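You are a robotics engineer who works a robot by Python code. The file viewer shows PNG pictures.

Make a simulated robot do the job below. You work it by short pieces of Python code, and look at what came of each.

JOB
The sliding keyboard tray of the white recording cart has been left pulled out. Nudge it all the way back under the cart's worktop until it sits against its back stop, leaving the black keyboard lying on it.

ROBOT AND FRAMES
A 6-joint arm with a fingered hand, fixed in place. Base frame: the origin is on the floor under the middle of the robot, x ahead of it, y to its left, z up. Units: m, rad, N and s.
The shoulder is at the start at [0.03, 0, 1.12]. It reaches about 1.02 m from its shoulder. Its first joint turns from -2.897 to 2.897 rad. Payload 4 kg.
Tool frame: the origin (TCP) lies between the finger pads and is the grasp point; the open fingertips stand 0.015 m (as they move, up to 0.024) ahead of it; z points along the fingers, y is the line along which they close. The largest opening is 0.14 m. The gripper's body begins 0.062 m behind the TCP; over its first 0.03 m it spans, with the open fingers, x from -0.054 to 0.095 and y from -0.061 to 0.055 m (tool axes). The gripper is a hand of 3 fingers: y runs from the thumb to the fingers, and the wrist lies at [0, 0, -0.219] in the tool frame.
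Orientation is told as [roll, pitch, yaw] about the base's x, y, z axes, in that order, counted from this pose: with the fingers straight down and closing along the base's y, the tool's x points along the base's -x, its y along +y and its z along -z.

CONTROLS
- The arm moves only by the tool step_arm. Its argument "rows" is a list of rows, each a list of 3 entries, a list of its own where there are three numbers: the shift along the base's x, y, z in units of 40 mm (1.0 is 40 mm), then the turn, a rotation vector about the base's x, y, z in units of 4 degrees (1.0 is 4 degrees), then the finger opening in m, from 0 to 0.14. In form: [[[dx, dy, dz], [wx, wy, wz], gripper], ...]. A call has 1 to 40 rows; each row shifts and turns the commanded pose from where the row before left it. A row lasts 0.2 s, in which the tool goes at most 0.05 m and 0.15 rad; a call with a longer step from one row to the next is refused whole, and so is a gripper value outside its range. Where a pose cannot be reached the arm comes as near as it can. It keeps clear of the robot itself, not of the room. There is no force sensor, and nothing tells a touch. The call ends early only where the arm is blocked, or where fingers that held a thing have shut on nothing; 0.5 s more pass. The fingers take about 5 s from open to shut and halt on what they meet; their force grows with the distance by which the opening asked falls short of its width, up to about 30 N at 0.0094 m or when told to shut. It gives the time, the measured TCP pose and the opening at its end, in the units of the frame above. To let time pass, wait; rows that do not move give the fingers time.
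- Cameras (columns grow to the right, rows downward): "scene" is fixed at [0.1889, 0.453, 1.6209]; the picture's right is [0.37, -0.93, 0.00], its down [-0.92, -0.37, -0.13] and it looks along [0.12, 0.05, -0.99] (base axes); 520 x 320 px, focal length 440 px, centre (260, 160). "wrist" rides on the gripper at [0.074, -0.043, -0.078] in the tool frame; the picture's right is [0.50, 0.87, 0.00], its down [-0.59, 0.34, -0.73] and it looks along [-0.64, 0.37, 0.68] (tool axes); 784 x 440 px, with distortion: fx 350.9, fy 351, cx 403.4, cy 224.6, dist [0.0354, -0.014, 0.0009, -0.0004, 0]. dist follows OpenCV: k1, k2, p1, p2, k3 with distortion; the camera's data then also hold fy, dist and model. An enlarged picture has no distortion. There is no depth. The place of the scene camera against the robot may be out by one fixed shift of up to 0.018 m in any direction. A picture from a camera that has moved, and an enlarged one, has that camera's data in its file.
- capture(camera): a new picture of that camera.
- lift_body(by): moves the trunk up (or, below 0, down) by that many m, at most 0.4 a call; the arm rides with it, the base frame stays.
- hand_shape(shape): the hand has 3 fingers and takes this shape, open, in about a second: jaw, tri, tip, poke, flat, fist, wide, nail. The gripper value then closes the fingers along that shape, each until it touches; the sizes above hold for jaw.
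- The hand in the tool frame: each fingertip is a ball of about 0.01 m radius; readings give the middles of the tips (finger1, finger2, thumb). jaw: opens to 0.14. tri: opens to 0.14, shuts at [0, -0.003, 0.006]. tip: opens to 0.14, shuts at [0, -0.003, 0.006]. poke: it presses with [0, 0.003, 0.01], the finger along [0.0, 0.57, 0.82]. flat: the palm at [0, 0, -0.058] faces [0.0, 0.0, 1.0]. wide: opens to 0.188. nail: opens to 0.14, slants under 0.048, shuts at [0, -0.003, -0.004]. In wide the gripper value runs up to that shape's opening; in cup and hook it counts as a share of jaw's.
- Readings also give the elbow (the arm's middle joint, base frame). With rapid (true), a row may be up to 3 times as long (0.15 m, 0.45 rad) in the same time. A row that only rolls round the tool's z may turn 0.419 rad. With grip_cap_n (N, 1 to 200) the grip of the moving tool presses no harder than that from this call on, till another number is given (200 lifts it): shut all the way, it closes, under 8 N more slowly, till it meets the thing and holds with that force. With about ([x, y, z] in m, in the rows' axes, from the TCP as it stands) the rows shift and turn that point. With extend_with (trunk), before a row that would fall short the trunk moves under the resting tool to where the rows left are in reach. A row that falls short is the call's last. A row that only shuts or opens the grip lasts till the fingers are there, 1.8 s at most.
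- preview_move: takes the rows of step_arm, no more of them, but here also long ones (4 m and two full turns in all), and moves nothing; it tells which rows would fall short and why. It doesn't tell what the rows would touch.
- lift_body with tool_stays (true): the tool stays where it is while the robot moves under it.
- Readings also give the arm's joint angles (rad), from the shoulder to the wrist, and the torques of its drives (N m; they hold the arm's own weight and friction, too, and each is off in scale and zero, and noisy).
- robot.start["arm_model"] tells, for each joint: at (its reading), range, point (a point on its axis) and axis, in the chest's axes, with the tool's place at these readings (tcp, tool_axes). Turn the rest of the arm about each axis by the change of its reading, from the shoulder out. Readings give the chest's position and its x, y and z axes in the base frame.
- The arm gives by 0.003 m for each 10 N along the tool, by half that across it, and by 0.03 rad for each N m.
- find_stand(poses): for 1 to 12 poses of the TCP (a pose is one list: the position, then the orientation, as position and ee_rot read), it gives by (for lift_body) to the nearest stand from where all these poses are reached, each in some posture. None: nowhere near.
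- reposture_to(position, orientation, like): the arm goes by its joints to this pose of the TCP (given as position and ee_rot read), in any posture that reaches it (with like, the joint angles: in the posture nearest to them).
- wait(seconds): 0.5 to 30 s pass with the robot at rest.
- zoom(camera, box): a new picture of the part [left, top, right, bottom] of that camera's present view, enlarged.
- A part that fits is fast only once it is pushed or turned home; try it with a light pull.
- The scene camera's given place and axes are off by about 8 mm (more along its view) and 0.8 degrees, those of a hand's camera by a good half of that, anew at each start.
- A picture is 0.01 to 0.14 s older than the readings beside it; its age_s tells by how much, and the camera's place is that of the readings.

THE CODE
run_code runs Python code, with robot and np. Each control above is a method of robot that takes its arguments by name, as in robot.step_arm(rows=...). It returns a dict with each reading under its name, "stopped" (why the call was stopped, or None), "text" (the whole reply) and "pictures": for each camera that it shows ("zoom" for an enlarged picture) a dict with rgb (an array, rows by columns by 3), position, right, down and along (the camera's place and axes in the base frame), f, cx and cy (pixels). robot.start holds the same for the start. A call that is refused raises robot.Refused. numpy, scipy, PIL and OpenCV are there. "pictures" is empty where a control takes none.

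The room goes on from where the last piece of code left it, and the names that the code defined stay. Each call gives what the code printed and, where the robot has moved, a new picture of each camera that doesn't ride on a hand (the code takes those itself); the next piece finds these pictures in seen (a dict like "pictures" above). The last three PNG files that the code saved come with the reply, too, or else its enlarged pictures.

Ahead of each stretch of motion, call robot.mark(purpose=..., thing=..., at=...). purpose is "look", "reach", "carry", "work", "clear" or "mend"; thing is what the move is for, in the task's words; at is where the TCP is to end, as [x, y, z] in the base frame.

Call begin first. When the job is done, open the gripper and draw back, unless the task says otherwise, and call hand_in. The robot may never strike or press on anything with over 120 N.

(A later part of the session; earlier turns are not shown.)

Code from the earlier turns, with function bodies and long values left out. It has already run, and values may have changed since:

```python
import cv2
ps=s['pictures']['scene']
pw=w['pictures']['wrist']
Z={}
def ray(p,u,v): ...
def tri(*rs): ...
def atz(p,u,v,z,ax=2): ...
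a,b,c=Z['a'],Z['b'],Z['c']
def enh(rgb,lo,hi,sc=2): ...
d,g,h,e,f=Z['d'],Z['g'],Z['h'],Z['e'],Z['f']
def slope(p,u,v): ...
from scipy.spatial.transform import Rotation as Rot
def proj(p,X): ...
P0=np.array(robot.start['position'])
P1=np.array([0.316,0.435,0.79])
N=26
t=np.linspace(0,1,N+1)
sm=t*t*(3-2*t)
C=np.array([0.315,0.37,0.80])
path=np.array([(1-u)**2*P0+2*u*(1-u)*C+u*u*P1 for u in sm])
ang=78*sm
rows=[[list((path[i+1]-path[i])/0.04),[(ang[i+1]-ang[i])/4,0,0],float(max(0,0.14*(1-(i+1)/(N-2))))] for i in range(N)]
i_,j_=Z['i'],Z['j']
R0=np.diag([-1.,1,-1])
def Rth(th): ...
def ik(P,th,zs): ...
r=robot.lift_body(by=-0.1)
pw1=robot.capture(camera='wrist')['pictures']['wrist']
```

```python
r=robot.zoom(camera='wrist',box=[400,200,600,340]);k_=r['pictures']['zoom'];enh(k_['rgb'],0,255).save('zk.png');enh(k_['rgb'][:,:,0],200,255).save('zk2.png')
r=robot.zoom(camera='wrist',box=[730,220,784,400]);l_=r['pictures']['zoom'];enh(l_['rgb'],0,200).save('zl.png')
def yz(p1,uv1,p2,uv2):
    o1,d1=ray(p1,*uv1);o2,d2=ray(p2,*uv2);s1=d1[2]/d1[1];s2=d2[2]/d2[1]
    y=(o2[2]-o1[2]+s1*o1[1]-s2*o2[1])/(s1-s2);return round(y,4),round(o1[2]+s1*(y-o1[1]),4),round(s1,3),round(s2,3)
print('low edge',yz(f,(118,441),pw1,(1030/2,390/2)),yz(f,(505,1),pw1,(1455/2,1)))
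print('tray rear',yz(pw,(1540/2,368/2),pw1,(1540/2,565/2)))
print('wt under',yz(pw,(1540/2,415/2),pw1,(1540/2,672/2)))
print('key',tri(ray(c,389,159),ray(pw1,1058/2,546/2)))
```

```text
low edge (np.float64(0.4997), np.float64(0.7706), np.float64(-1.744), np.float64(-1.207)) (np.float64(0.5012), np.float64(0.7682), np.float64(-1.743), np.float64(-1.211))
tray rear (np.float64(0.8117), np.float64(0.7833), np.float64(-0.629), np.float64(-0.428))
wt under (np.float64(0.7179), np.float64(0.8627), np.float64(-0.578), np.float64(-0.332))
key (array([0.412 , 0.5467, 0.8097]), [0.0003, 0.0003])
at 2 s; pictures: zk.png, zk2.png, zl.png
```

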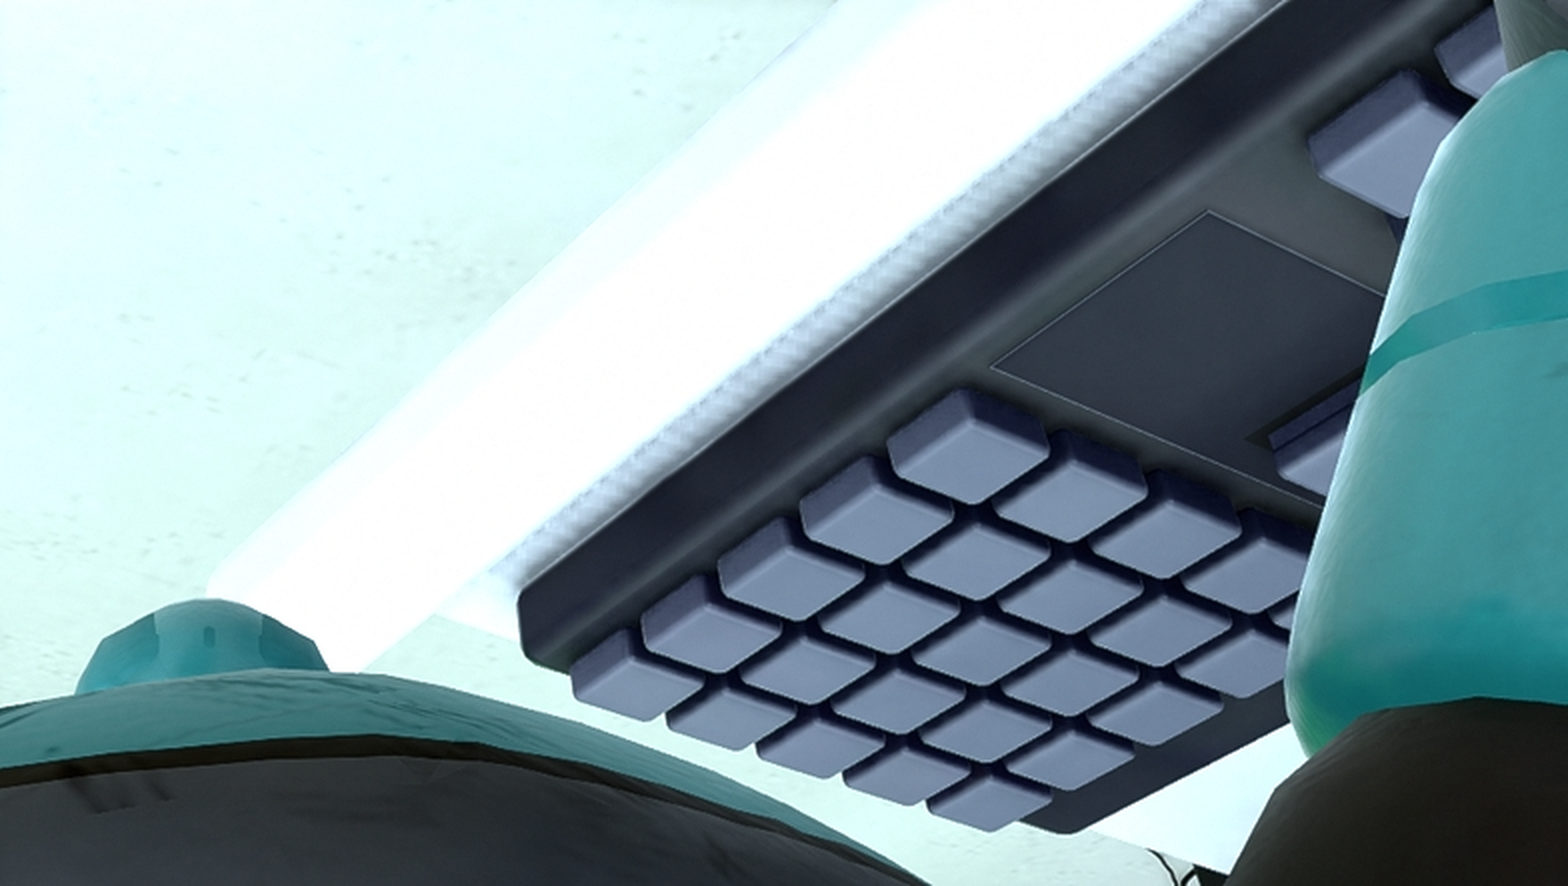

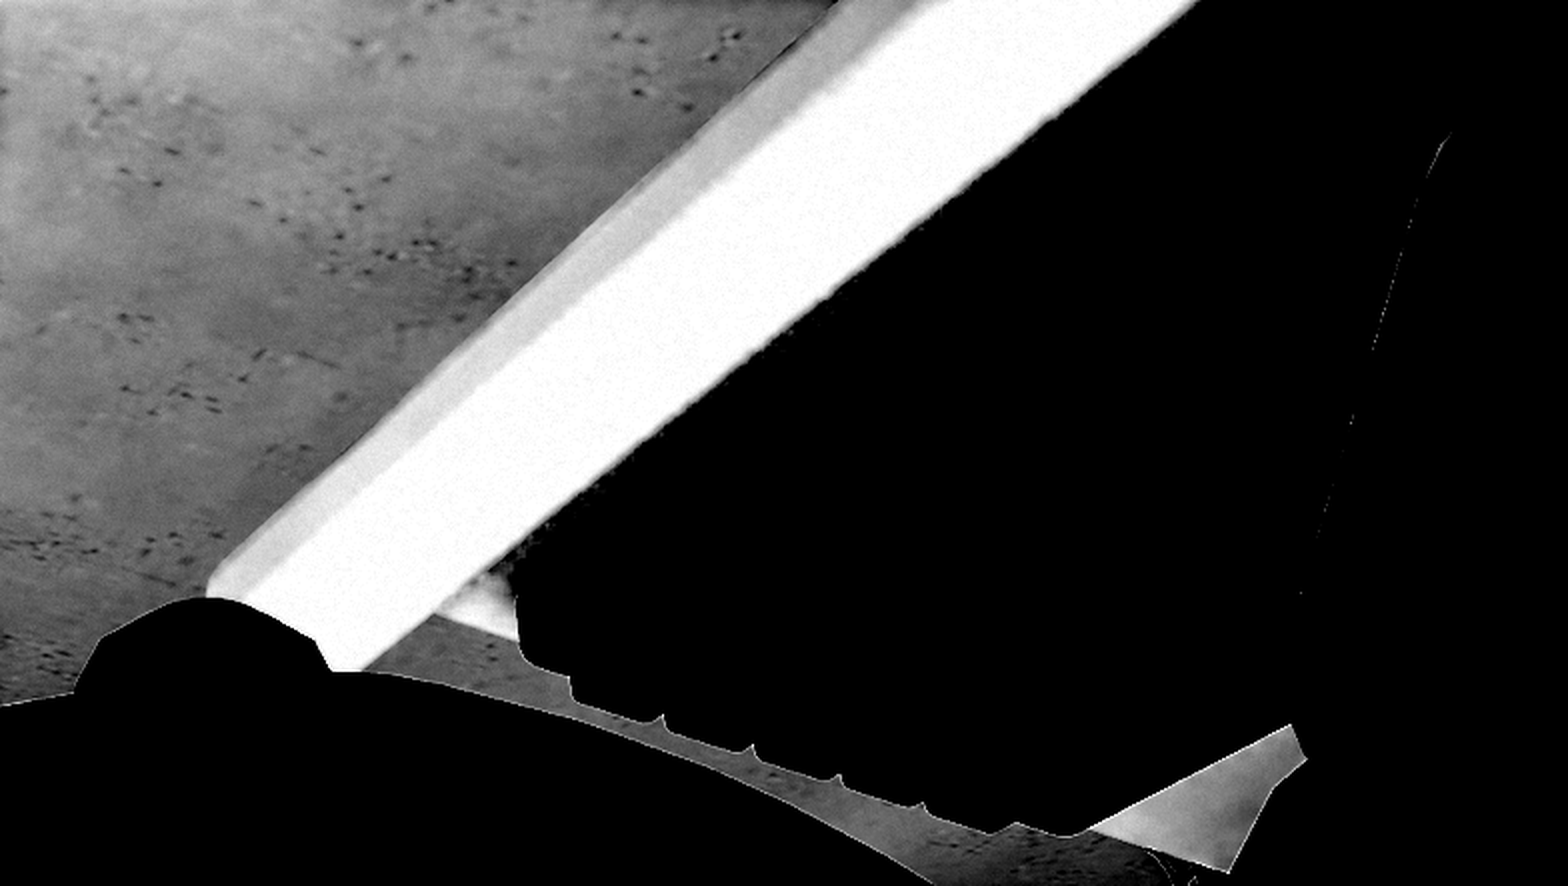

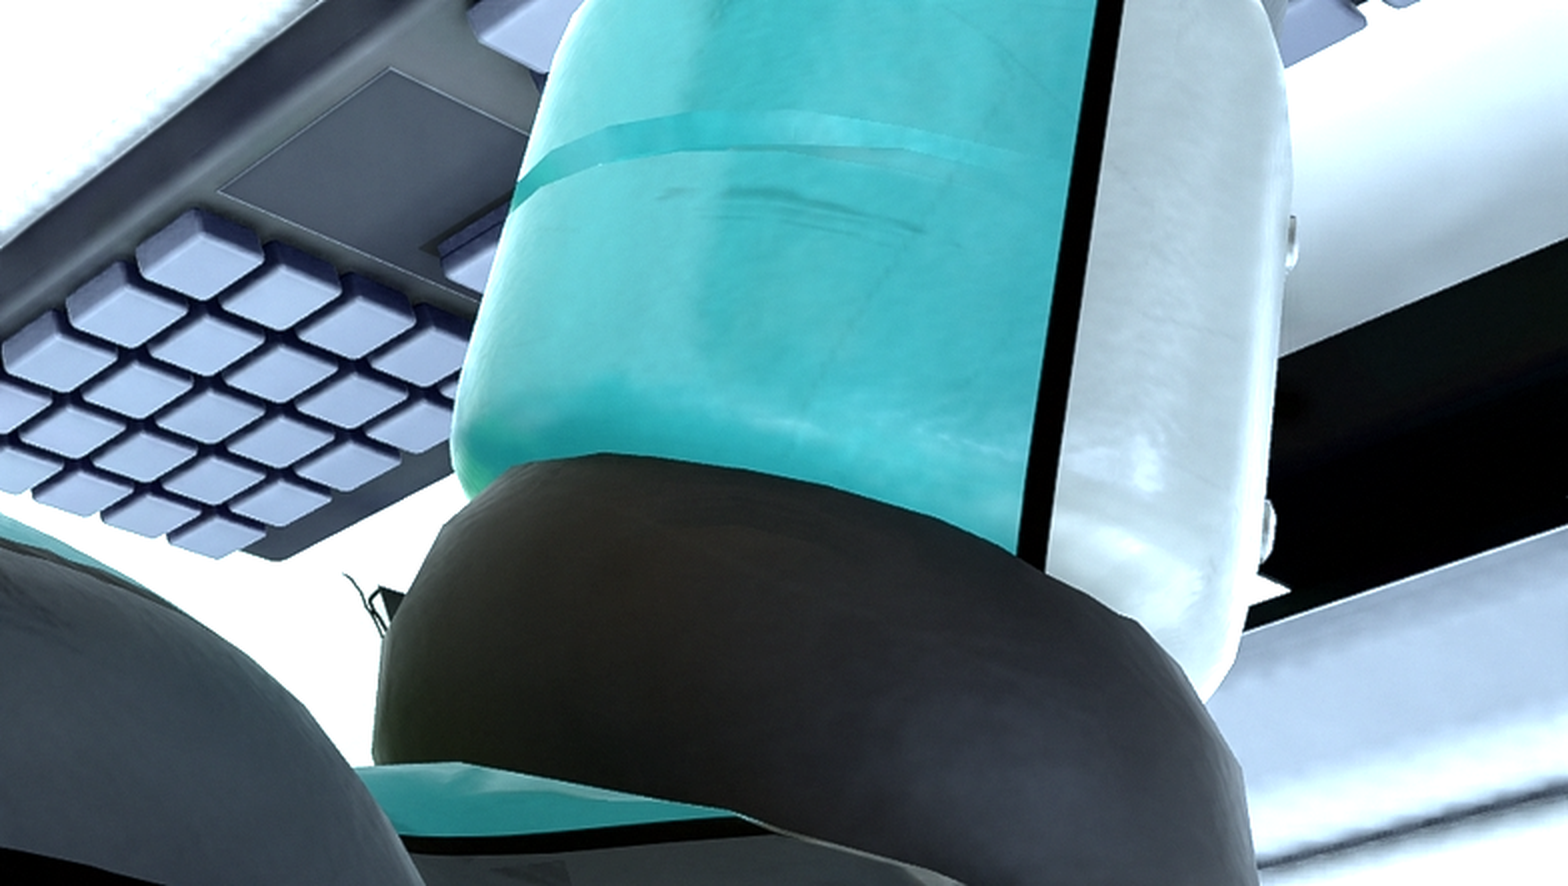

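```python
print('low',yz(d,(495/2,630/2),k_,(222/2,565/2)),yz(d,(1045/2,1),k_,(836/2,1)))
print('mid1',yz(d,(490/2,690/2),k_,(248/2,600/2)),yz(d,(1105/2,1),k_,(935/2,1)))
print('back',yz(d,(632/2,752/2),k_,(365/2,668/2)),yz(d,(1352/2,1),k_,(1196/2,1)))
print('tray edge',tri(ray(d,730/2,655/2),ray(k_,433/2,614/2)))
print('panel corner',tri(ray(d,654,147),ray(k_,992/2,368/2)))
def mkrows(Ps,ths,gs):
    return [[[float(x) for x in (Ps[i+1]-Ps[i])/0.04],[float(ths[i+1]-ths[i])/4,0,0],float(gs[i])] for i in range(len(Ps)-1)]
Pa=np.array([0.3123,0.3539,0.9195]);Pb=np.array([0.32,0.455,0.785])
N=24;t=np.linspace(0,1,N+1);sm=t*t*(3-2*t)
C=np.array([0.318,0.40,0.80])
path=np.array([(1-u)**2*Pa+2*u*(1-u)*C+u*u*Pb for u in sm]);ths=35*sm**1.5
for p_,th in list(zip(path,ths))[::3]:print(p_.round(3),round(th,1),ik(p_,th,1.02))
rows1=mkrows(path,ths,[0]*N)
M=20;u=np.linspace(0,1,M+1)
rows2=mkrows(np.array([Pb+[0,0.22*x,0] for x in u]),35+35*u,[0]*M)
print(robot.preview_move(rows=rows1)['text'])
print(robot.preview_move(rows=mkrows(path[::2],ths[::2],[0]*N)+rows2+[[[0,1,0],[0,0,0],0]]*2)['text'])
```

```text
low (np.float64(0.5015), np.float64(0.7668), np.float64(-1.748), np.float64(-1.216)) (np.float64(0.5006), np.float64(0.7681), np.float64(-1.749), np.float64(-1.215))
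mid1 (np.float64(0.5013), np.float64(0.7793), np.float64(-1.683), np.float64(-1.151)) (np.float64(0.4976), np.float64(0.7853), np.float64(-1.684), np.float64(-1.142))
back (np.float64(0.5266), np.float64(0.7861), np.float64(-1.452), np.float64(-0.984)) (np.float64(0.5231), np.float64(0.7893), np.float64(-1.462), np.float64(-0.986))
tray edge (array([0.5163, 0.5265, 0.7866]), [0.0004, 0.0004])
panel corner (array([0.4021, 0.5443, 0.8001]), [0.0002, 0.0002])
[0.312 0.354 0.92 ] 0.0 [-0.897  0.299  2.322  2.023  1.571]
[0.313 0.358 0.909] 0.3 [-0.9    0.326  2.351  2.026  1.567]
[0.314 0.369 0.885] 2.2 [-0.903  0.389  2.425  2.036  1.541]
[0.316 0.384 0.854] 6.2 [-0.901  0.467  2.519  2.053  1.486]
[0.317 0.402 0.826] 12.4 [-0.891  0.546  2.619  2.073  1.403]
[0.318 0.421 0.805] 19.8 [-0.877  0.619  2.712  2.093  1.307]
[0.319 0.438 0.792] 27.1 [-0.863  0.682  2.79   2.108  1.217]
[0.32  0.45  0.786] 32.8 [-0.853  0.727  2.844  2.117  1.151]
[0.32  0.455 0.785] 35.0 [-0.849  0.745  2.864  2.119  1.126]
every row is in reach
fingertips at the last pose, as now bent (base frame): [[0.249, 0.492, 0.803], [0.389, 0.492, 0.803], [0.319, 0.394, 0.735]]
every row is in reach
fingertips at the last pose, as now bent (base frame): [[0.249, 0.775, 0.821], [0.389, 0.775, 0.821], [0.319, 0.734, 0.708]]
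at 2 s; pictures: scene
```

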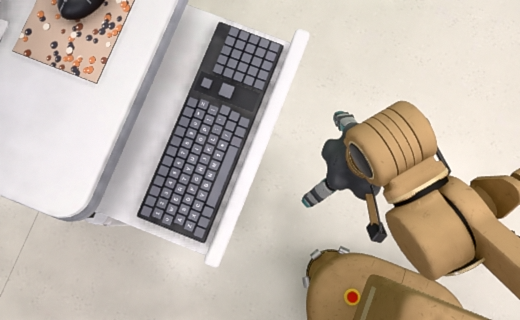

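```python
Pb=np.array([0.315,0.465,0.778])
N=25;t=np.linspace(0,1,N+1);sm=t*t*(3-2*t)
C=np.array([0.315,0.405,0.79])
path=np.array([(1-u)**2*Pa+2*u*(1-u)*C+u*u*Pb for u in sm]);ths=35*sm**1.5
rows1=mkrows(path,ths,[0]*N)
pv=robot.preview_move(rows=rows1);print(pv['text'])
LOG=[]
if 'every row is in reach' in pv['text']:
    robot.mark(purpose='reach',thing='keyboard tray',at=list(map(float,Pb)))
    r=robot.step_arm(rows=rows1);print(r['text']);LOG.append(r)
    pw2=robot.capture(camera='wrist')['pictures']['wrist']
    enh(pw2['rgb'],0,255).save('w2.png')
    z=robot.zoom(camera='scene',box=[190,80,370,200])['pictures']['zoom'];enh(z['rgb'],0,255).save('s2.png')
```

```text
every row is in reach
fingertips at the last pose, as now bent (base frame): [[0.244, 0.502, 0.797], [0.384, 0.502, 0.797], [0.314, 0.404, 0.728]]
time_s: 7.2
position: [0.3148, 0.4676, 0.7798]
ee_rot: [0.607, -0.002, -0.002]
width: 0.0069
shape: jaw
fingertips: [[0.0125, 0.0074, 0.0074], [-0.0122, 0.0073, 0.0068], [0.0005, -0.0072, 0.0032]]
joint angles: [-0.88, 0.764, 0.0, 2.866, 0.414, 1.114, -0.785]
joint torques: [0.33, -21.13, -0.49, -3.91, 0.58, -0.74, 0.18]
elbow: [0.1912, 0.1952, 1.2846]
joints allow a turn about the tool's z of: [3.665, -2.094]
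trunk travel left (down, up): [-0.019, 0.571]
chest position: [-0.0005, 0.0002, 1.0197]
chest axes: [[1.0, 0.0, -0.0002], [0.0, 1.0, -0.0002], [0.0002, 0.0002, 1.0]]
at 8 s; pictures: scene, w2.png, s2.png
```

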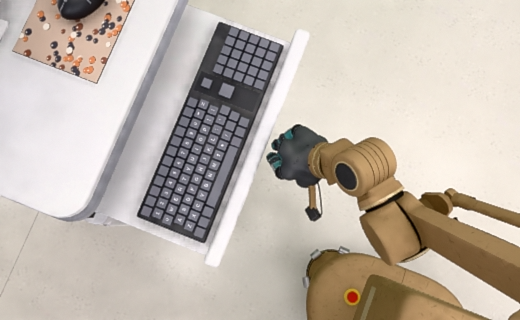

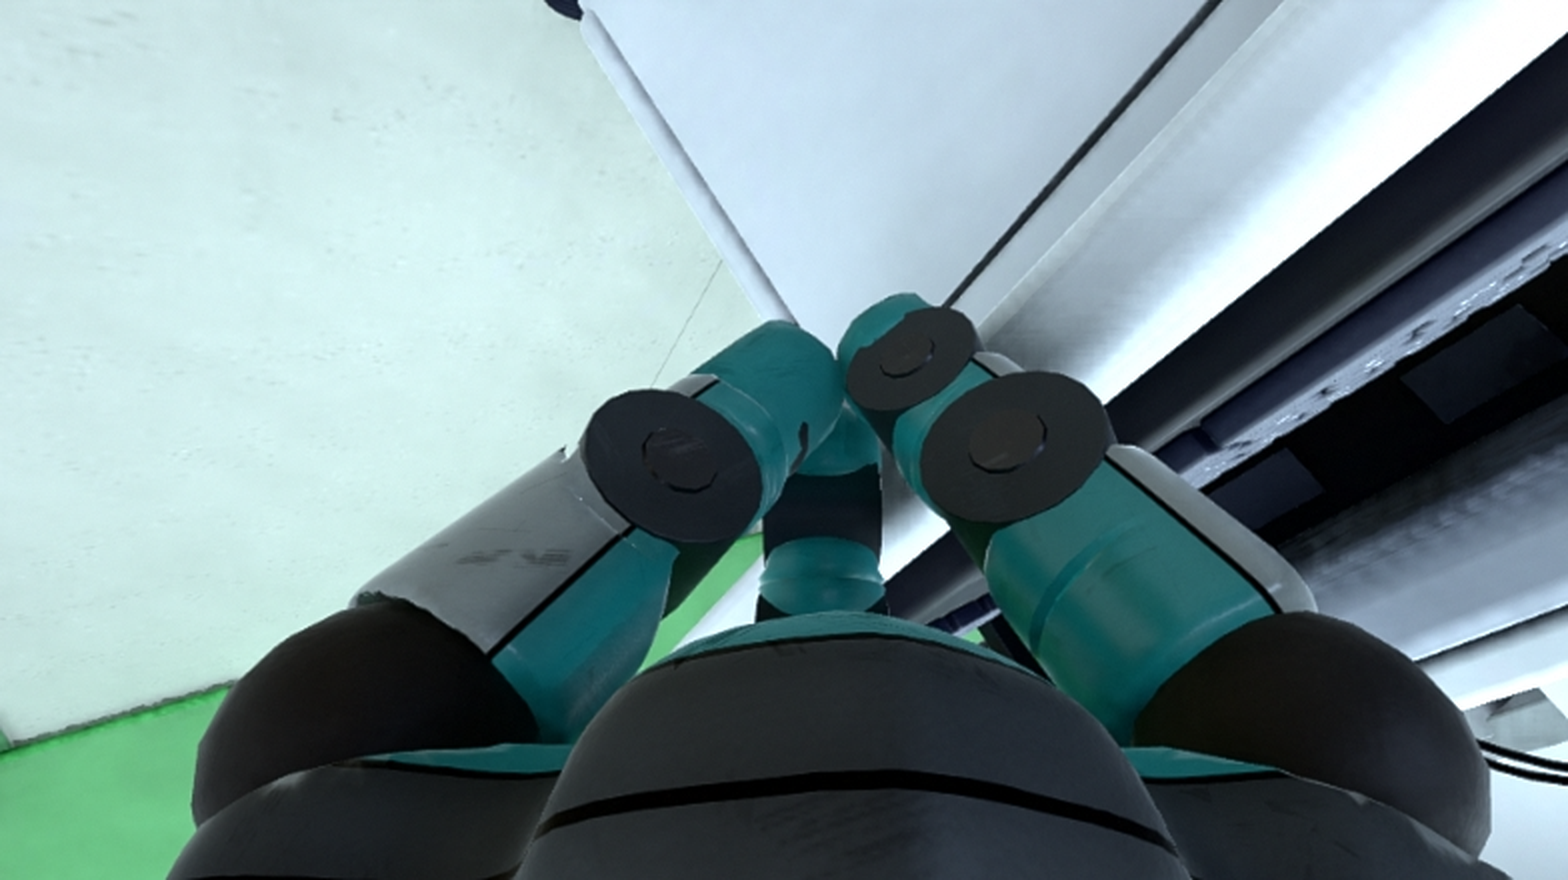

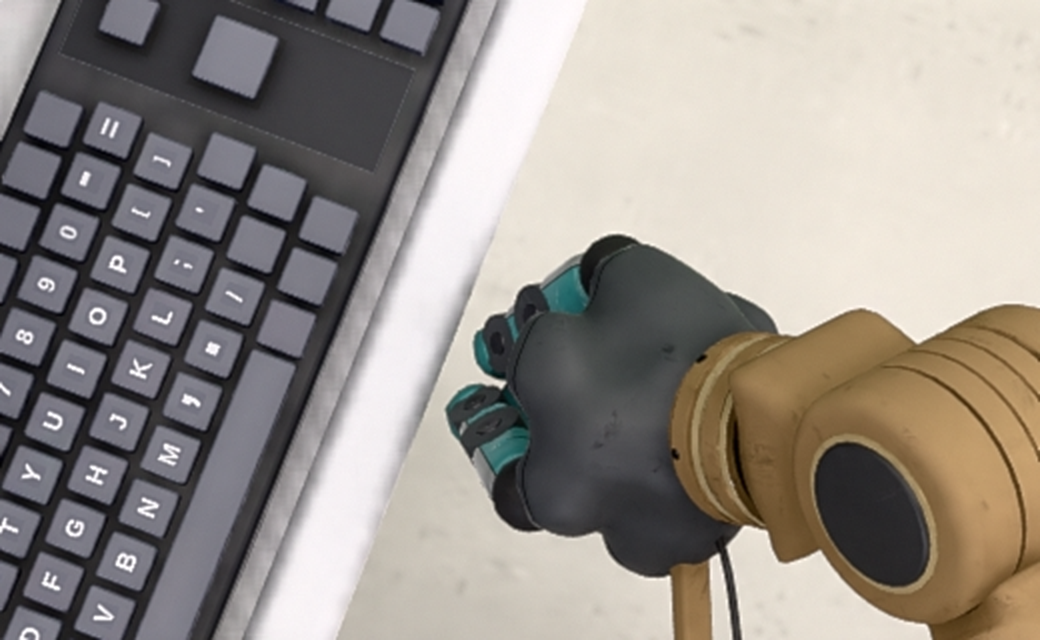

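```python
print(pw2['position'])
print('low',yz(d,(1045/2,1),pw2,(1282/2,1)),yz(d,(1045/2,1),pw2,(985/2,318/2)))
print('back/top',yz(d,(1352/2,1),pw2,(1566/2,32/2)),yz(d,(1352/2,1),pw2,(1110/2,402/2)))
print('wt under',yz(pw,(1540/2,415/2),pw2,(1540/2,385/2)))
m_=robot.zoom(camera='wrist',box=[590,110,784,330])['pictures']['zoom']
x=(np.clip(m_['rgb']/255.,0,1)**0.5*255);enh(x,0,255).save('zm.png')
```

```text
[0.2393 0.387  0.818 ]
low (np.float64(0.4985), np.float64(0.7717), np.float64(-1.749), np.float64(-0.415)) (np.float64(0.4986), np.float64(0.7716), np.float64(-1.749), np.float64(-0.416))
back/top (np.float64(0.5208), np.float64(0.7926), np.float64(-1.462), np.float64(-0.19)) (np.float64(0.5207), np.float64(0.7928), np.float64(-1.462), np.float64(-0.189))
wt under (np.float64(0.757), np.float64(0.84), np.float64(-0.578), np.float64(0.06))
at 8 s; pictures: zm.png
```

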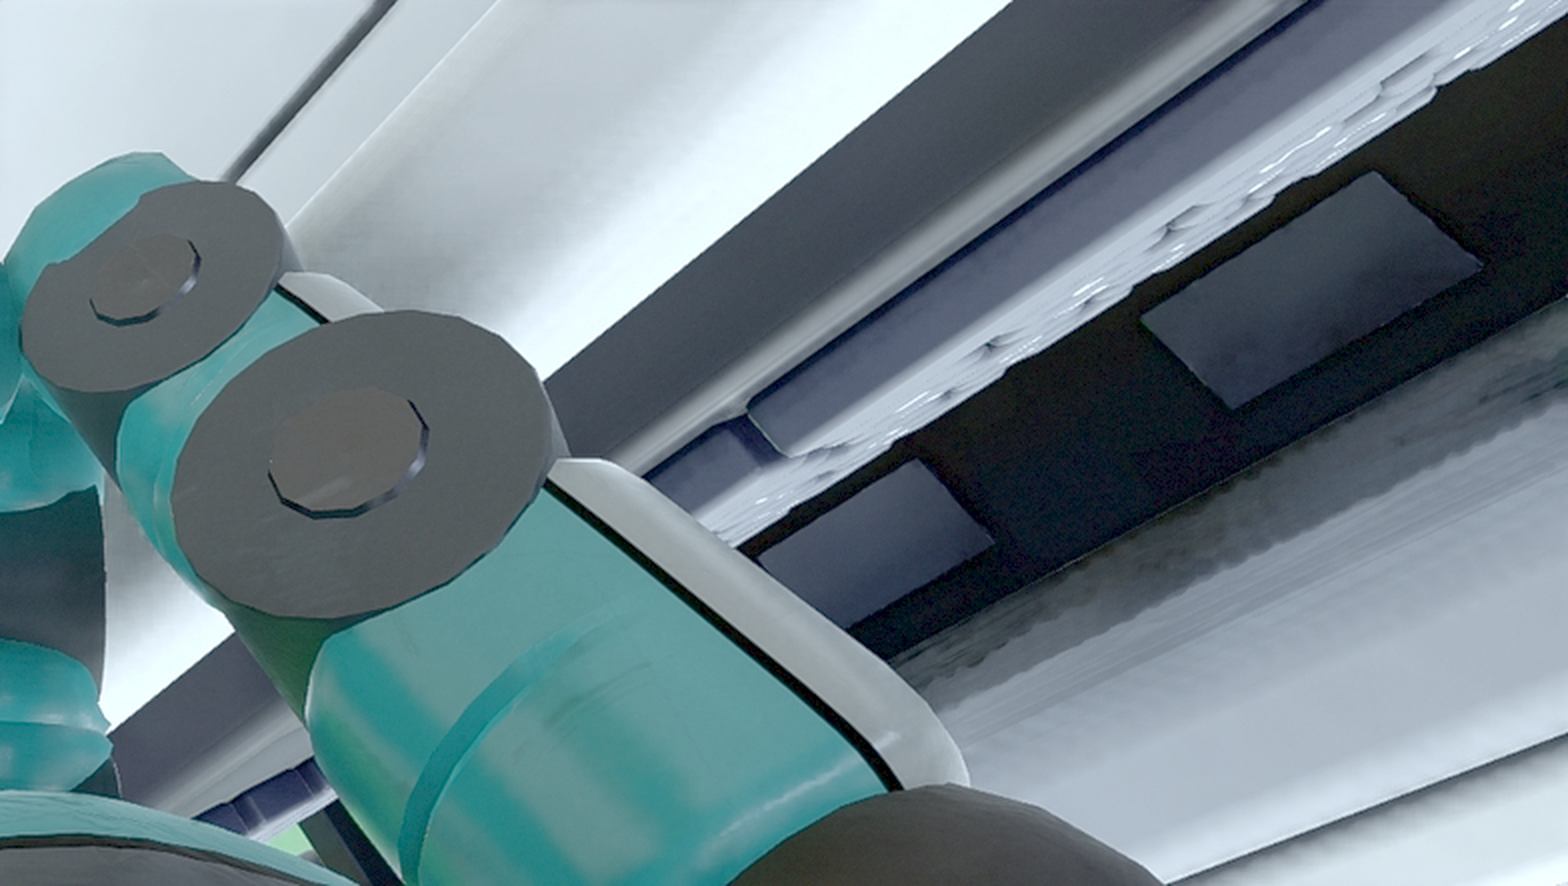

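```python
for uv in [(1482,265),(993,541)]:
    print(tri(ray(l_,1290/2,590/2),ray(m_,uv[0]/2,uv[1]/2)))
for uv in [(1482,265),(1375,172),(1143,318),(1235,408),(993,541),(918,460),(760,558),(1560,305),(900,660),(1560,405),(1560,735)]:
    print(uv,round(slope(m_,uv[0]/2,uv[1]/2),4),atz(m_,uv[0]/2,uv[1]/2,1.05,1))
print(slope(l_,1290/2,590/2),atz(l_,1290/2,590/2,1.05,1))
x=(np.clip(l_['rgb']/60.,0,1)**0.6*255);enh(x,0,255).save('zl2.png')
```

```text
(array([0.2849, 0.6581, 0.8564]), [0.048, 0.048])
(array([0.3522, 0.7919, 0.8368]), [0.008, 0.008])
(1482, 265) 0.0477 [0.2511 1.05   0.8496]
(1375, 172) -0.0131 [0.2511 1.05   0.8093]
(1143, 318) -0.0133 [0.3242 1.05   0.8092]
(1235, 408) 0.0485 [0.3243 1.05   0.8502]
(993, 541) 0.0463 [0.4106 1.05   0.8487]
(918, 460) -0.0134 [0.4109 1.05   0.8091]
(760, 558) -0.0143 [0.4834 1.05   0.8085]
(1560, 305) 0.0793 [0.2461 1.05   0.8706]
(900, 660) 0.0787 [0.4666 1.05   0.8702]
(1560, 405) 0.1171 [0.2643 1.05   0.8957]
(1560, 735) 0.2457 [0.3263 1.05   0.9809]
-0.3362177567956765 [0.4267 1.05   0.7493]
at 8 s; pictures: zl2.png
```

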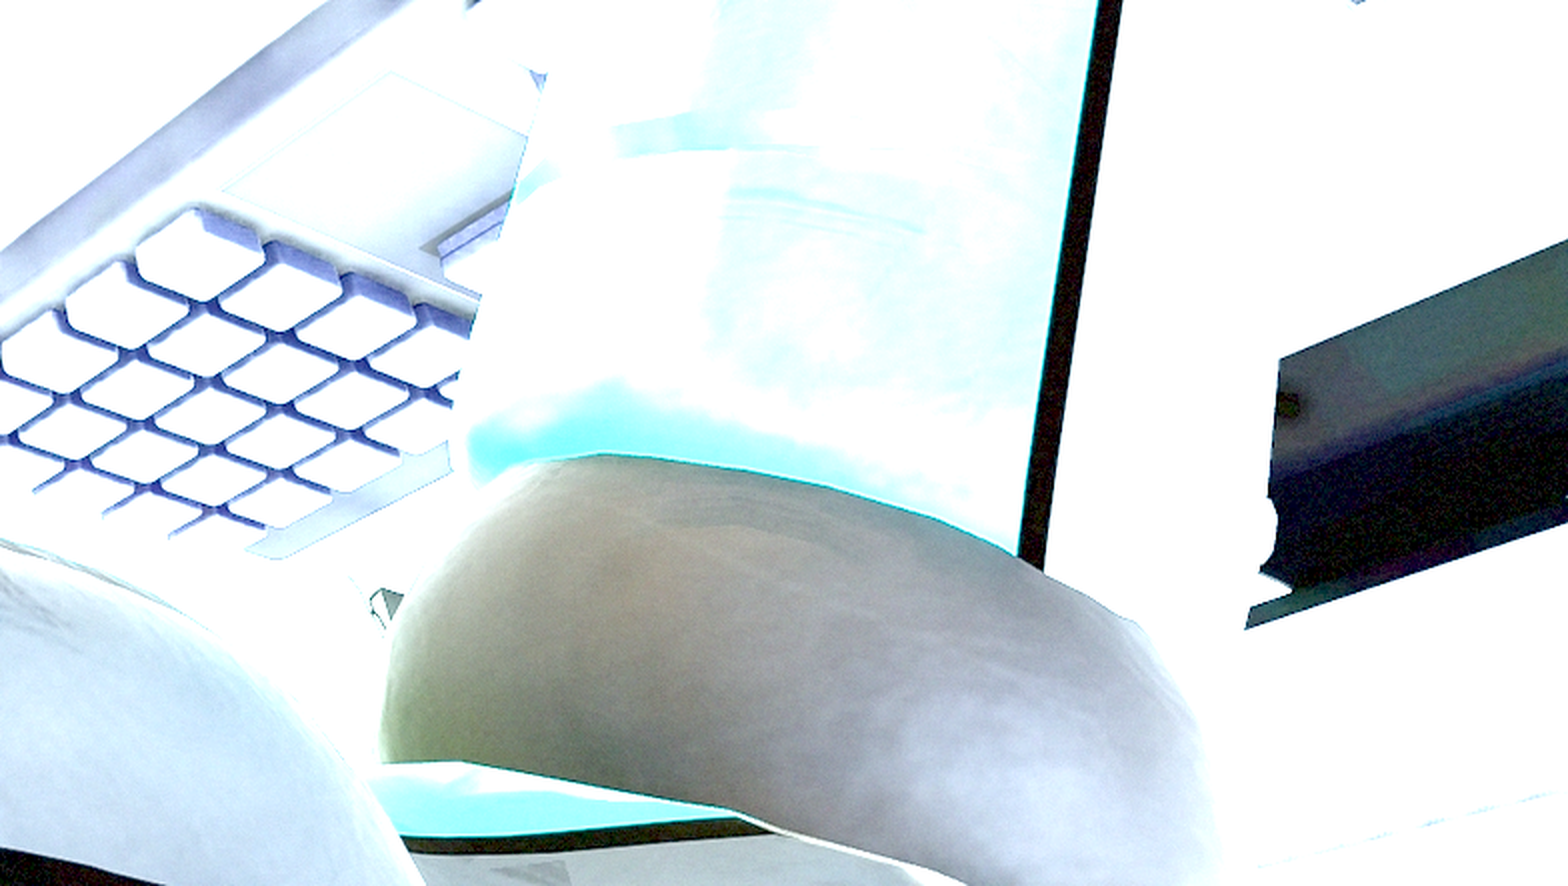

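```python
Pc=Pb+np.array([0,0.172,-0.004])
N=24;t=np.linspace(0,1,N+1);sm=t*t*(3-2*t)
path=np.array([Pb+(Pc-Pb)*u for u in sm]);ths=35+29*sm
rows2=mkrows(path,ths,[0]*N)
pv=robot.preview_move(rows=rows2);print(pv['text'])
if 'every row is in reach' in pv['text']:
    robot.mark(purpose='work',thing='keyboard tray',at=[0.315,0.68,0.775])
    r=robot.step_arm(rows=rows2);print(r['text']);LOG.append(r);print('cmd',Pc)
    pw3=robot.capture(camera='wrist')['pictures']['wrist']
    enh(pw3['rgb'],0,255).save('w3.png')
    s3=robot.zoom(camera='scene',box=[20,0,340,250])['pictures']['zoom'];enh(s3['rgb'],0,255,3).save('s3.png')
```

```text
every row is in reach
fingertips at the last pose, as now bent (base frame): [[0.303, 0.647, 0.777], [0.325, 0.647, 0.777], [0.314, 0.639, 0.767]]
time_s: 13.6
position: [0.3124, 0.6352, 0.7763]
ee_rot: [1.115, -0.001, 0.002]
width: 0.0084
shape: jaw
fingertips: [[0.0101, 0.0058, 0.0053], [-0.0083, 0.0046, 0.0047], [-0.0006, -0.0122, 0.0039]]
joint angles: [-0.998, 1.077, 0.0, 2.834, 0.838, 0.717, -0.974]
joint torques: [-0.86, -24.66, -0.6, -6.42, 1.37, -1.8, 0.23]
elbow: [0.2074, 0.2689, 1.1916]
joints allow a turn about the tool's z of: [3.84, -1.92]
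trunk travel left (down, up): [-0.019, 0.571]
chest position: [-0.0006, -0.0003, 1.0197]
chest axes: [[1.0, -0.0001, -0.0001], [0.0001, 1.0, 0.0002], [0.0001, -0.0002, 1.0]]
cmd [0.315 0.637 0.774]
at 14 s; pictures: scene, w3.png, s3.png
```

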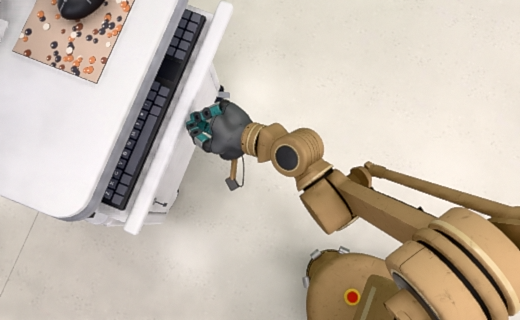

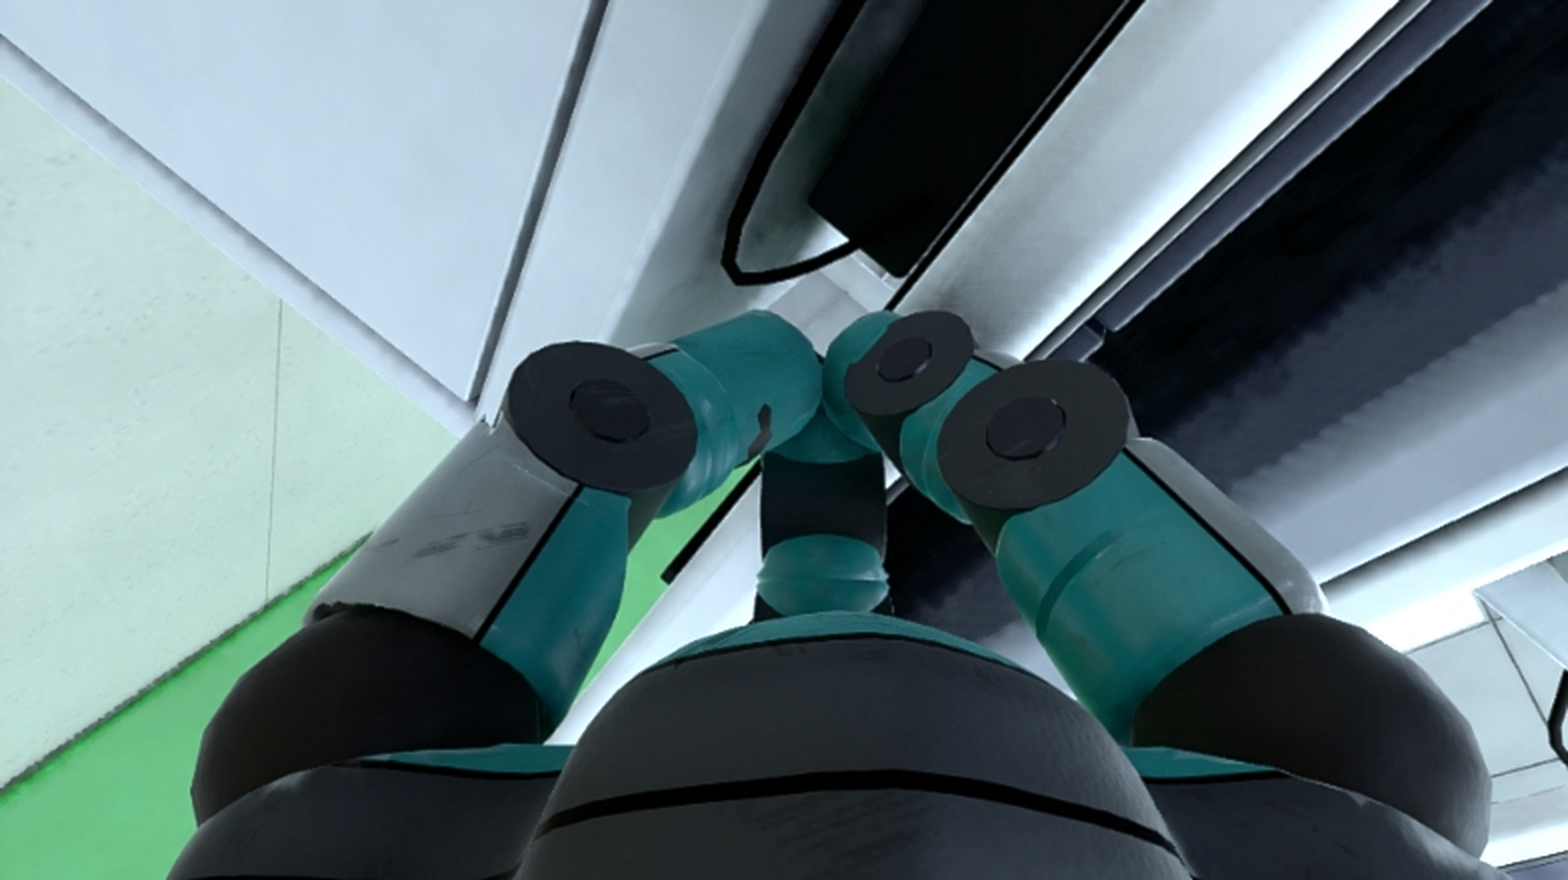

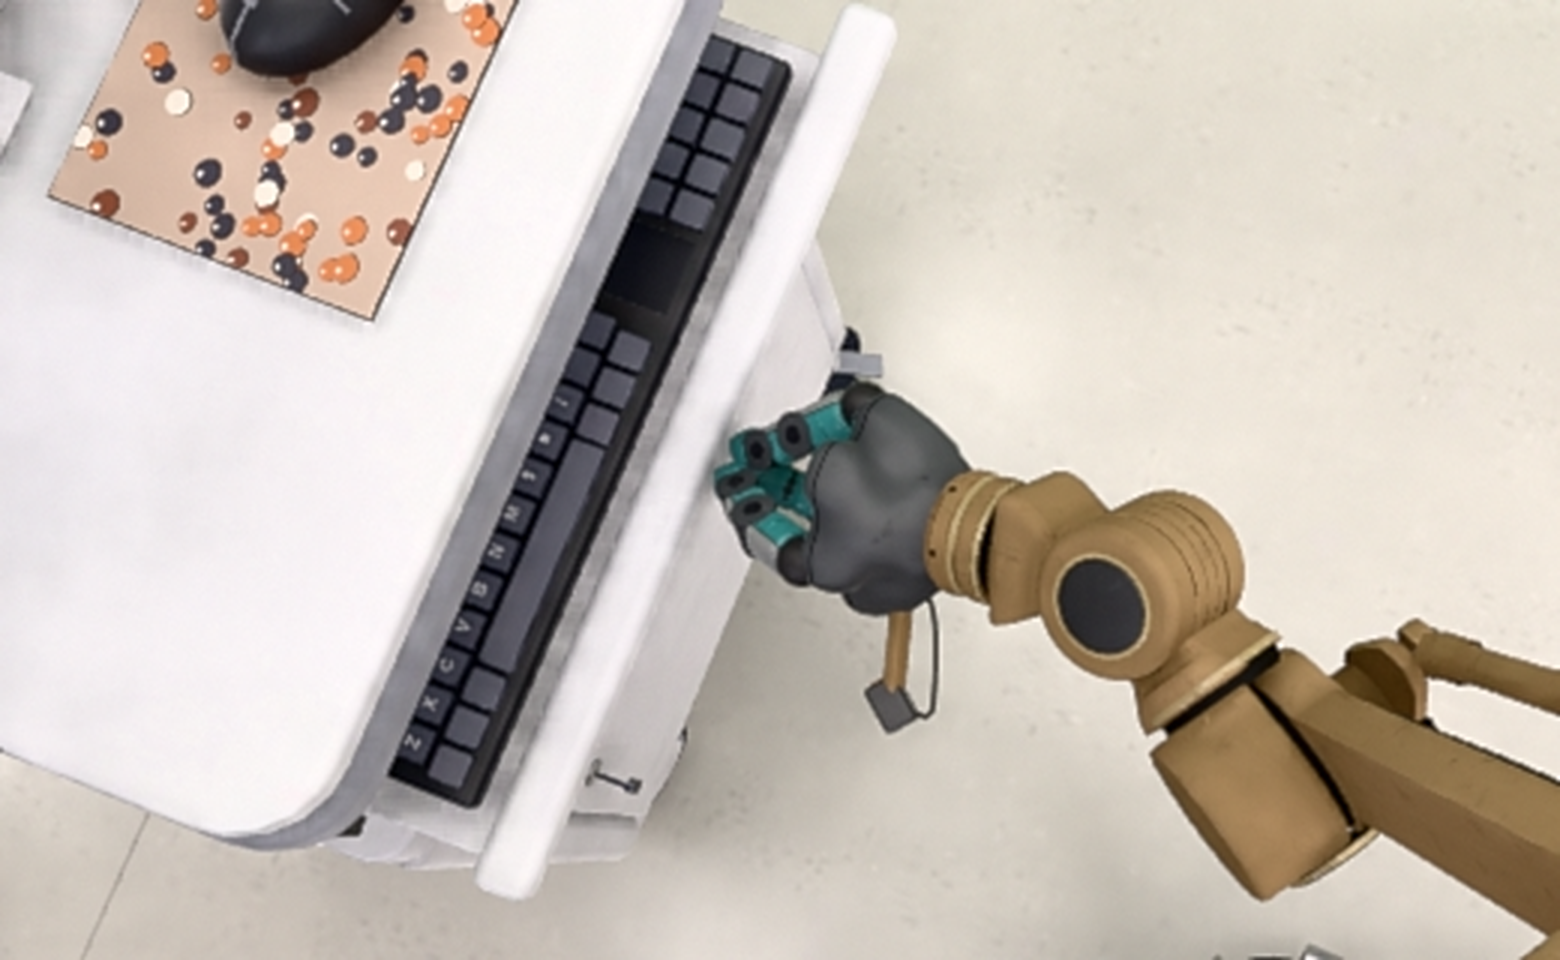

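```python
def Rof(r): return Rot.from_euler('xyz',r['ee_rot']).as_matrix()@R0
def tips(r): return np.array(r['position'])+np.array(r['fingertips'])@Rof(r).T
T=tips(r);print(T.round(4));print([proj(pw3,x).round()*2 for x in T],pw3['position'])
print('lip low',atz(pw3,1145/2,1,0.657,1),atz(pw3,897/2,306/2,0.657,1),'top',atz(pw3,1398/2,1,0.66,1),atz(pw3,1030/2,352/2,0.66,1))
print('wt under',yz(pw,(1540/2,415/2),pw3,(1540/2,285/2)),yz(pw,(1540/2,490/2),pw3,(1540/2,480/2)))
print('panel',[atz(pw3,665/2,578/2,x,0) for x in (0.52,0.53,0.54)])
h3=robot.zoom(camera='scene',box=[65,190,155,245])['pictures']['zoom'];enh(h3['rgb'],60,255).save('h3.png')
g3=robot.zoom(camera='scene',box=[165,0,255,55])['pictures']['zoom'];enh(g3['rgb'],60,255).save('g3.png')
n3=robot.zoom(camera='wrist',box=[250,120,550,380])['pictures']['zoom'];enh(n3['rgb'],0,230).save('n3.png')
```

```text
[[0.3023 0.6425 0.7792]
 [0.3207 0.6415 0.7784]
 [0.313  0.6333 0.7636]]
[array([874., 412.]), array([810., 476.]), array([744., 420.])] [0.2385 0.5467 0.7709]
lip low [0.2408 0.657  0.7715] [0.2922 0.657  0.7713] top [0.2266 0.66   0.7937] [0.2849 0.66   0.7934]
wt under (np.float64(0.718), np.float64(0.8626), np.float64(-0.578), np.float64(0.535)) (np.float64(0.7134), np.float64(0.8959), np.float64(-0.502), np.float64(0.75))
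panel [array([0.52  , 0.7481, 0.7673]), array([0.53  , 0.7553, 0.7672]), array([0.54  , 0.7624, 0.7671])]
at 17 s; pictures: h3.png, g3.png, n3.png
```

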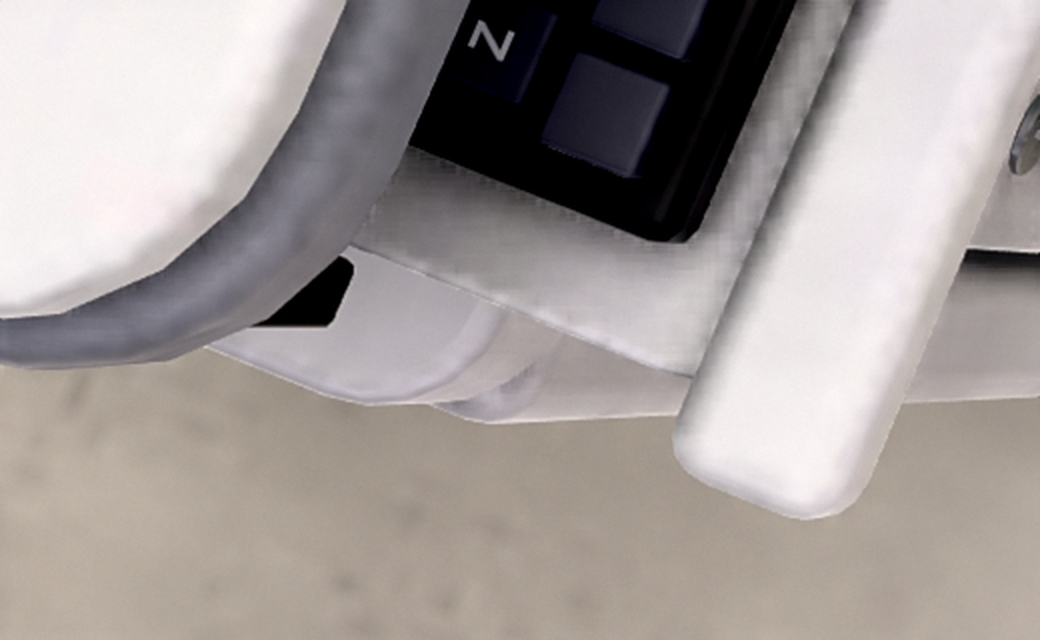

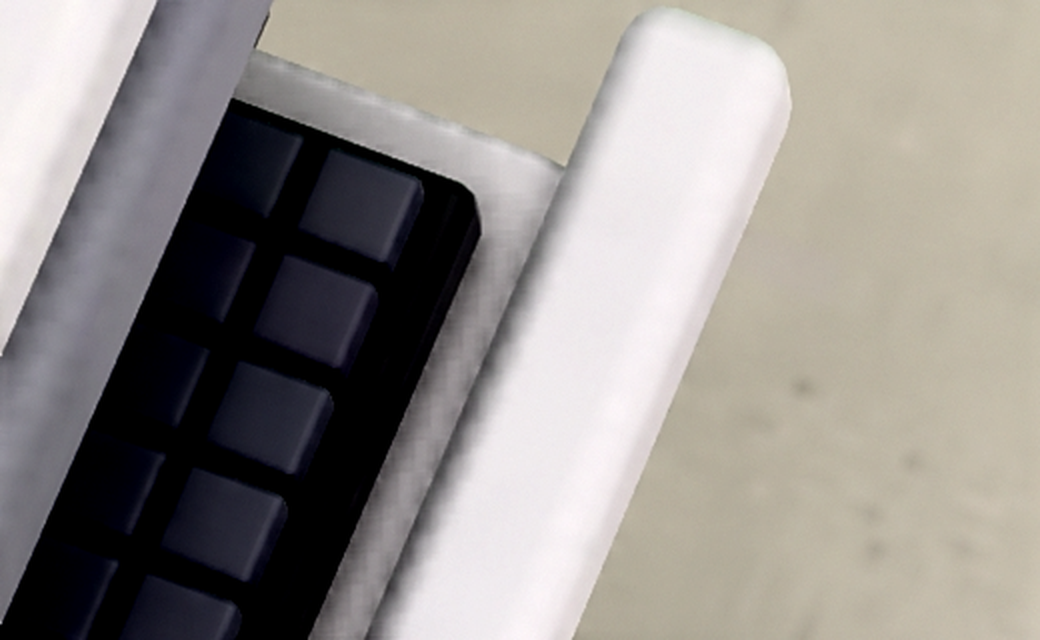

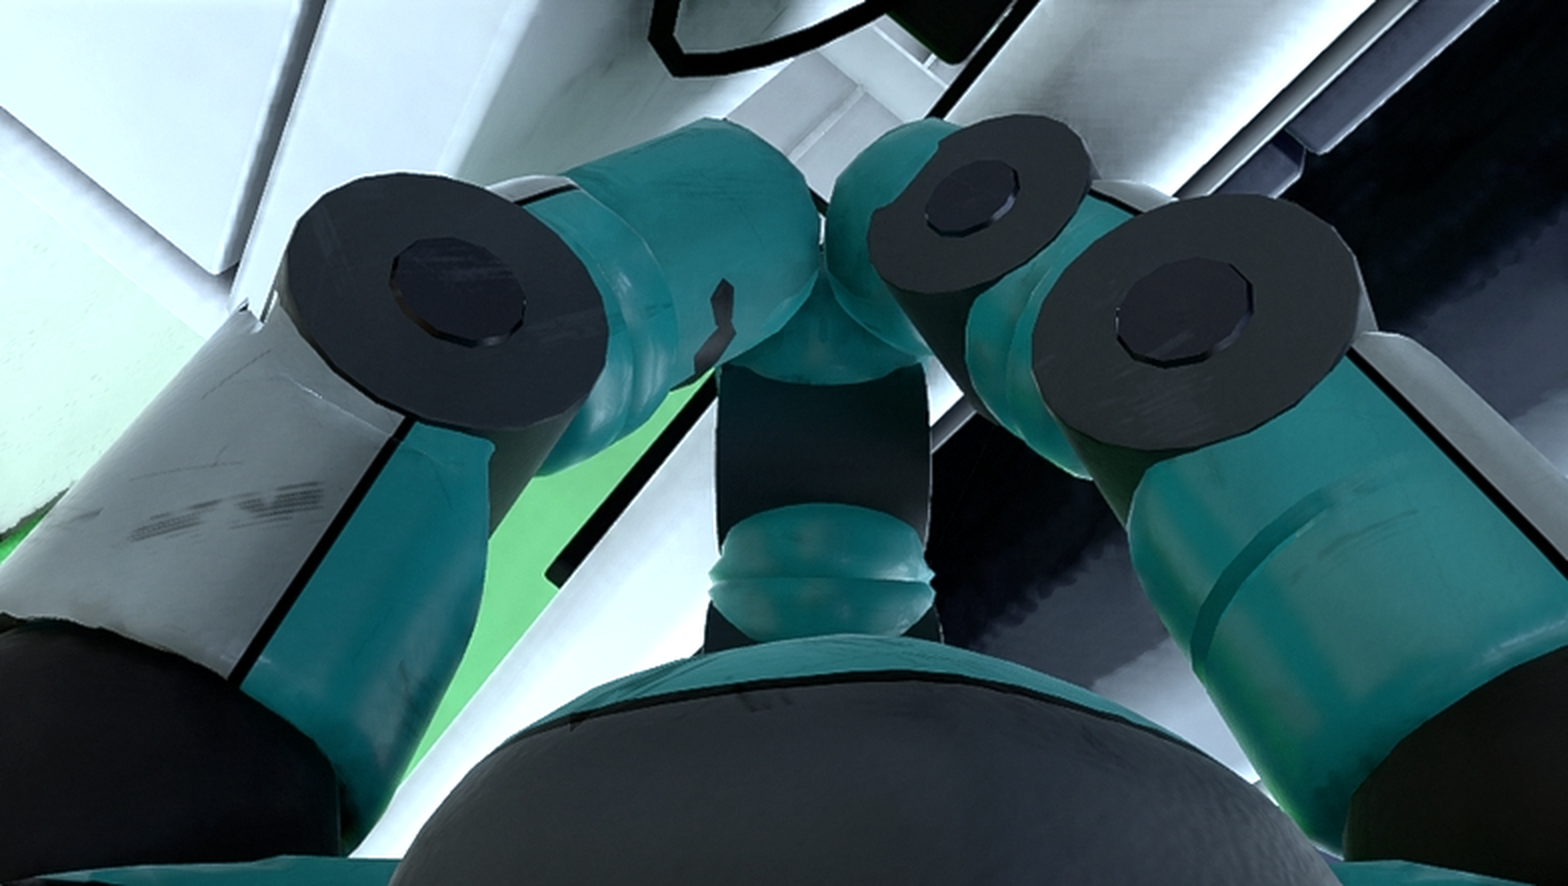

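```python
from scipy.ndimage import map_coordinates
def lipy():
    p=robot.zoom(camera='scene',box=[165,0,255,55])['pictures']['zoom']
    ys=np.arange(0.625,0.745,0.0002);out=[]
    for x in np.arange(0.508,0.522,0.002):
        uv=np.array([proj(p,[x,y,0.775]) for y in ys])
        out.append(map_coordinates(p['rgb'][:,:,2].astype(float),[uv[:,1],uv[:,0]],order=1,mode='nearest'))
    v=np.mean(out,0);bg=np.median(v[:60]);k=np.argmax(v>bg+14)
    return round(float(ys[k]),4)
print('left panel',atz(h3,353/2,268/2,0.767),'lip back',atz(h3,692/2,375/2,0.788),'lip front',lipy())
cmd=Pc.copy();L=lipy()
def nudge(dys,dz=0):
    global cmd,L,r
    r=robot.step_arm(rows=[[[0,dy/0.04,dz/len(dys)/0.04],[0,0,0],0] for dy in dys]);LOG.append(r)
    cmd=cmd+[0,sum(dys),dz];L2=lipy();mv=L2-L;L=L2
    print('cmd',cmd.round(4),'pos',r['position'],'rot',r['ee_rot'],'tips',tips(r)[:2,1:].round(4).tolist(),'lip',L,'moved',round(mv,4),'tq',r['joint torques'],r['stopped'])
    return mv
robot.mark(purpose='work',thing='keyboard tray',at=[0.314,0.695,0.777])
mv=nudge([0.003,0.006,0.007,0.007,0.005,0.002],0.002)
ok=mv>0.026 and cmd[1]-r['position'][1]<0.005 and not r['stopped']
n=0
while ok and n<4:
    mv=nudge([0.0045,0.0045]);n+=1
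    ok=mv>0.0065 and cmd[1]-r['position'][1]<0.005 and not r['stopped']
s4=robot.zoom(camera='scene',box=[20,0,340,250])['pictures']['zoom'];enh(s4['rgb'],0,255,3).save('s4.png')
pw4=robot.capture(camera='wrist')['pictures']['wrist'];enh(pw4['rgb'],0,255).save('w4.png')
```

```text
left panel [0.0782 0.7503 0.767 ] lip back [0.0856 0.6847 0.788 ] lip front 0.6578
cmd [0.315 0.667 0.776] pos [0.3133, 0.639, 0.777] rot [1.113, 0.0, 0.001] tips [[0.6427, 0.7807], [0.6438, 0.7815]] lip 0.6578 moved 0.0 tq [-1.09, -23.58, -0.45, -6.79, 1.31, -1.8, 0.2] stopped in row 6: the arm was blocked; the commanded pose is now the measured one
at 21 s; pictures: scene, s4.png, w4.png
```

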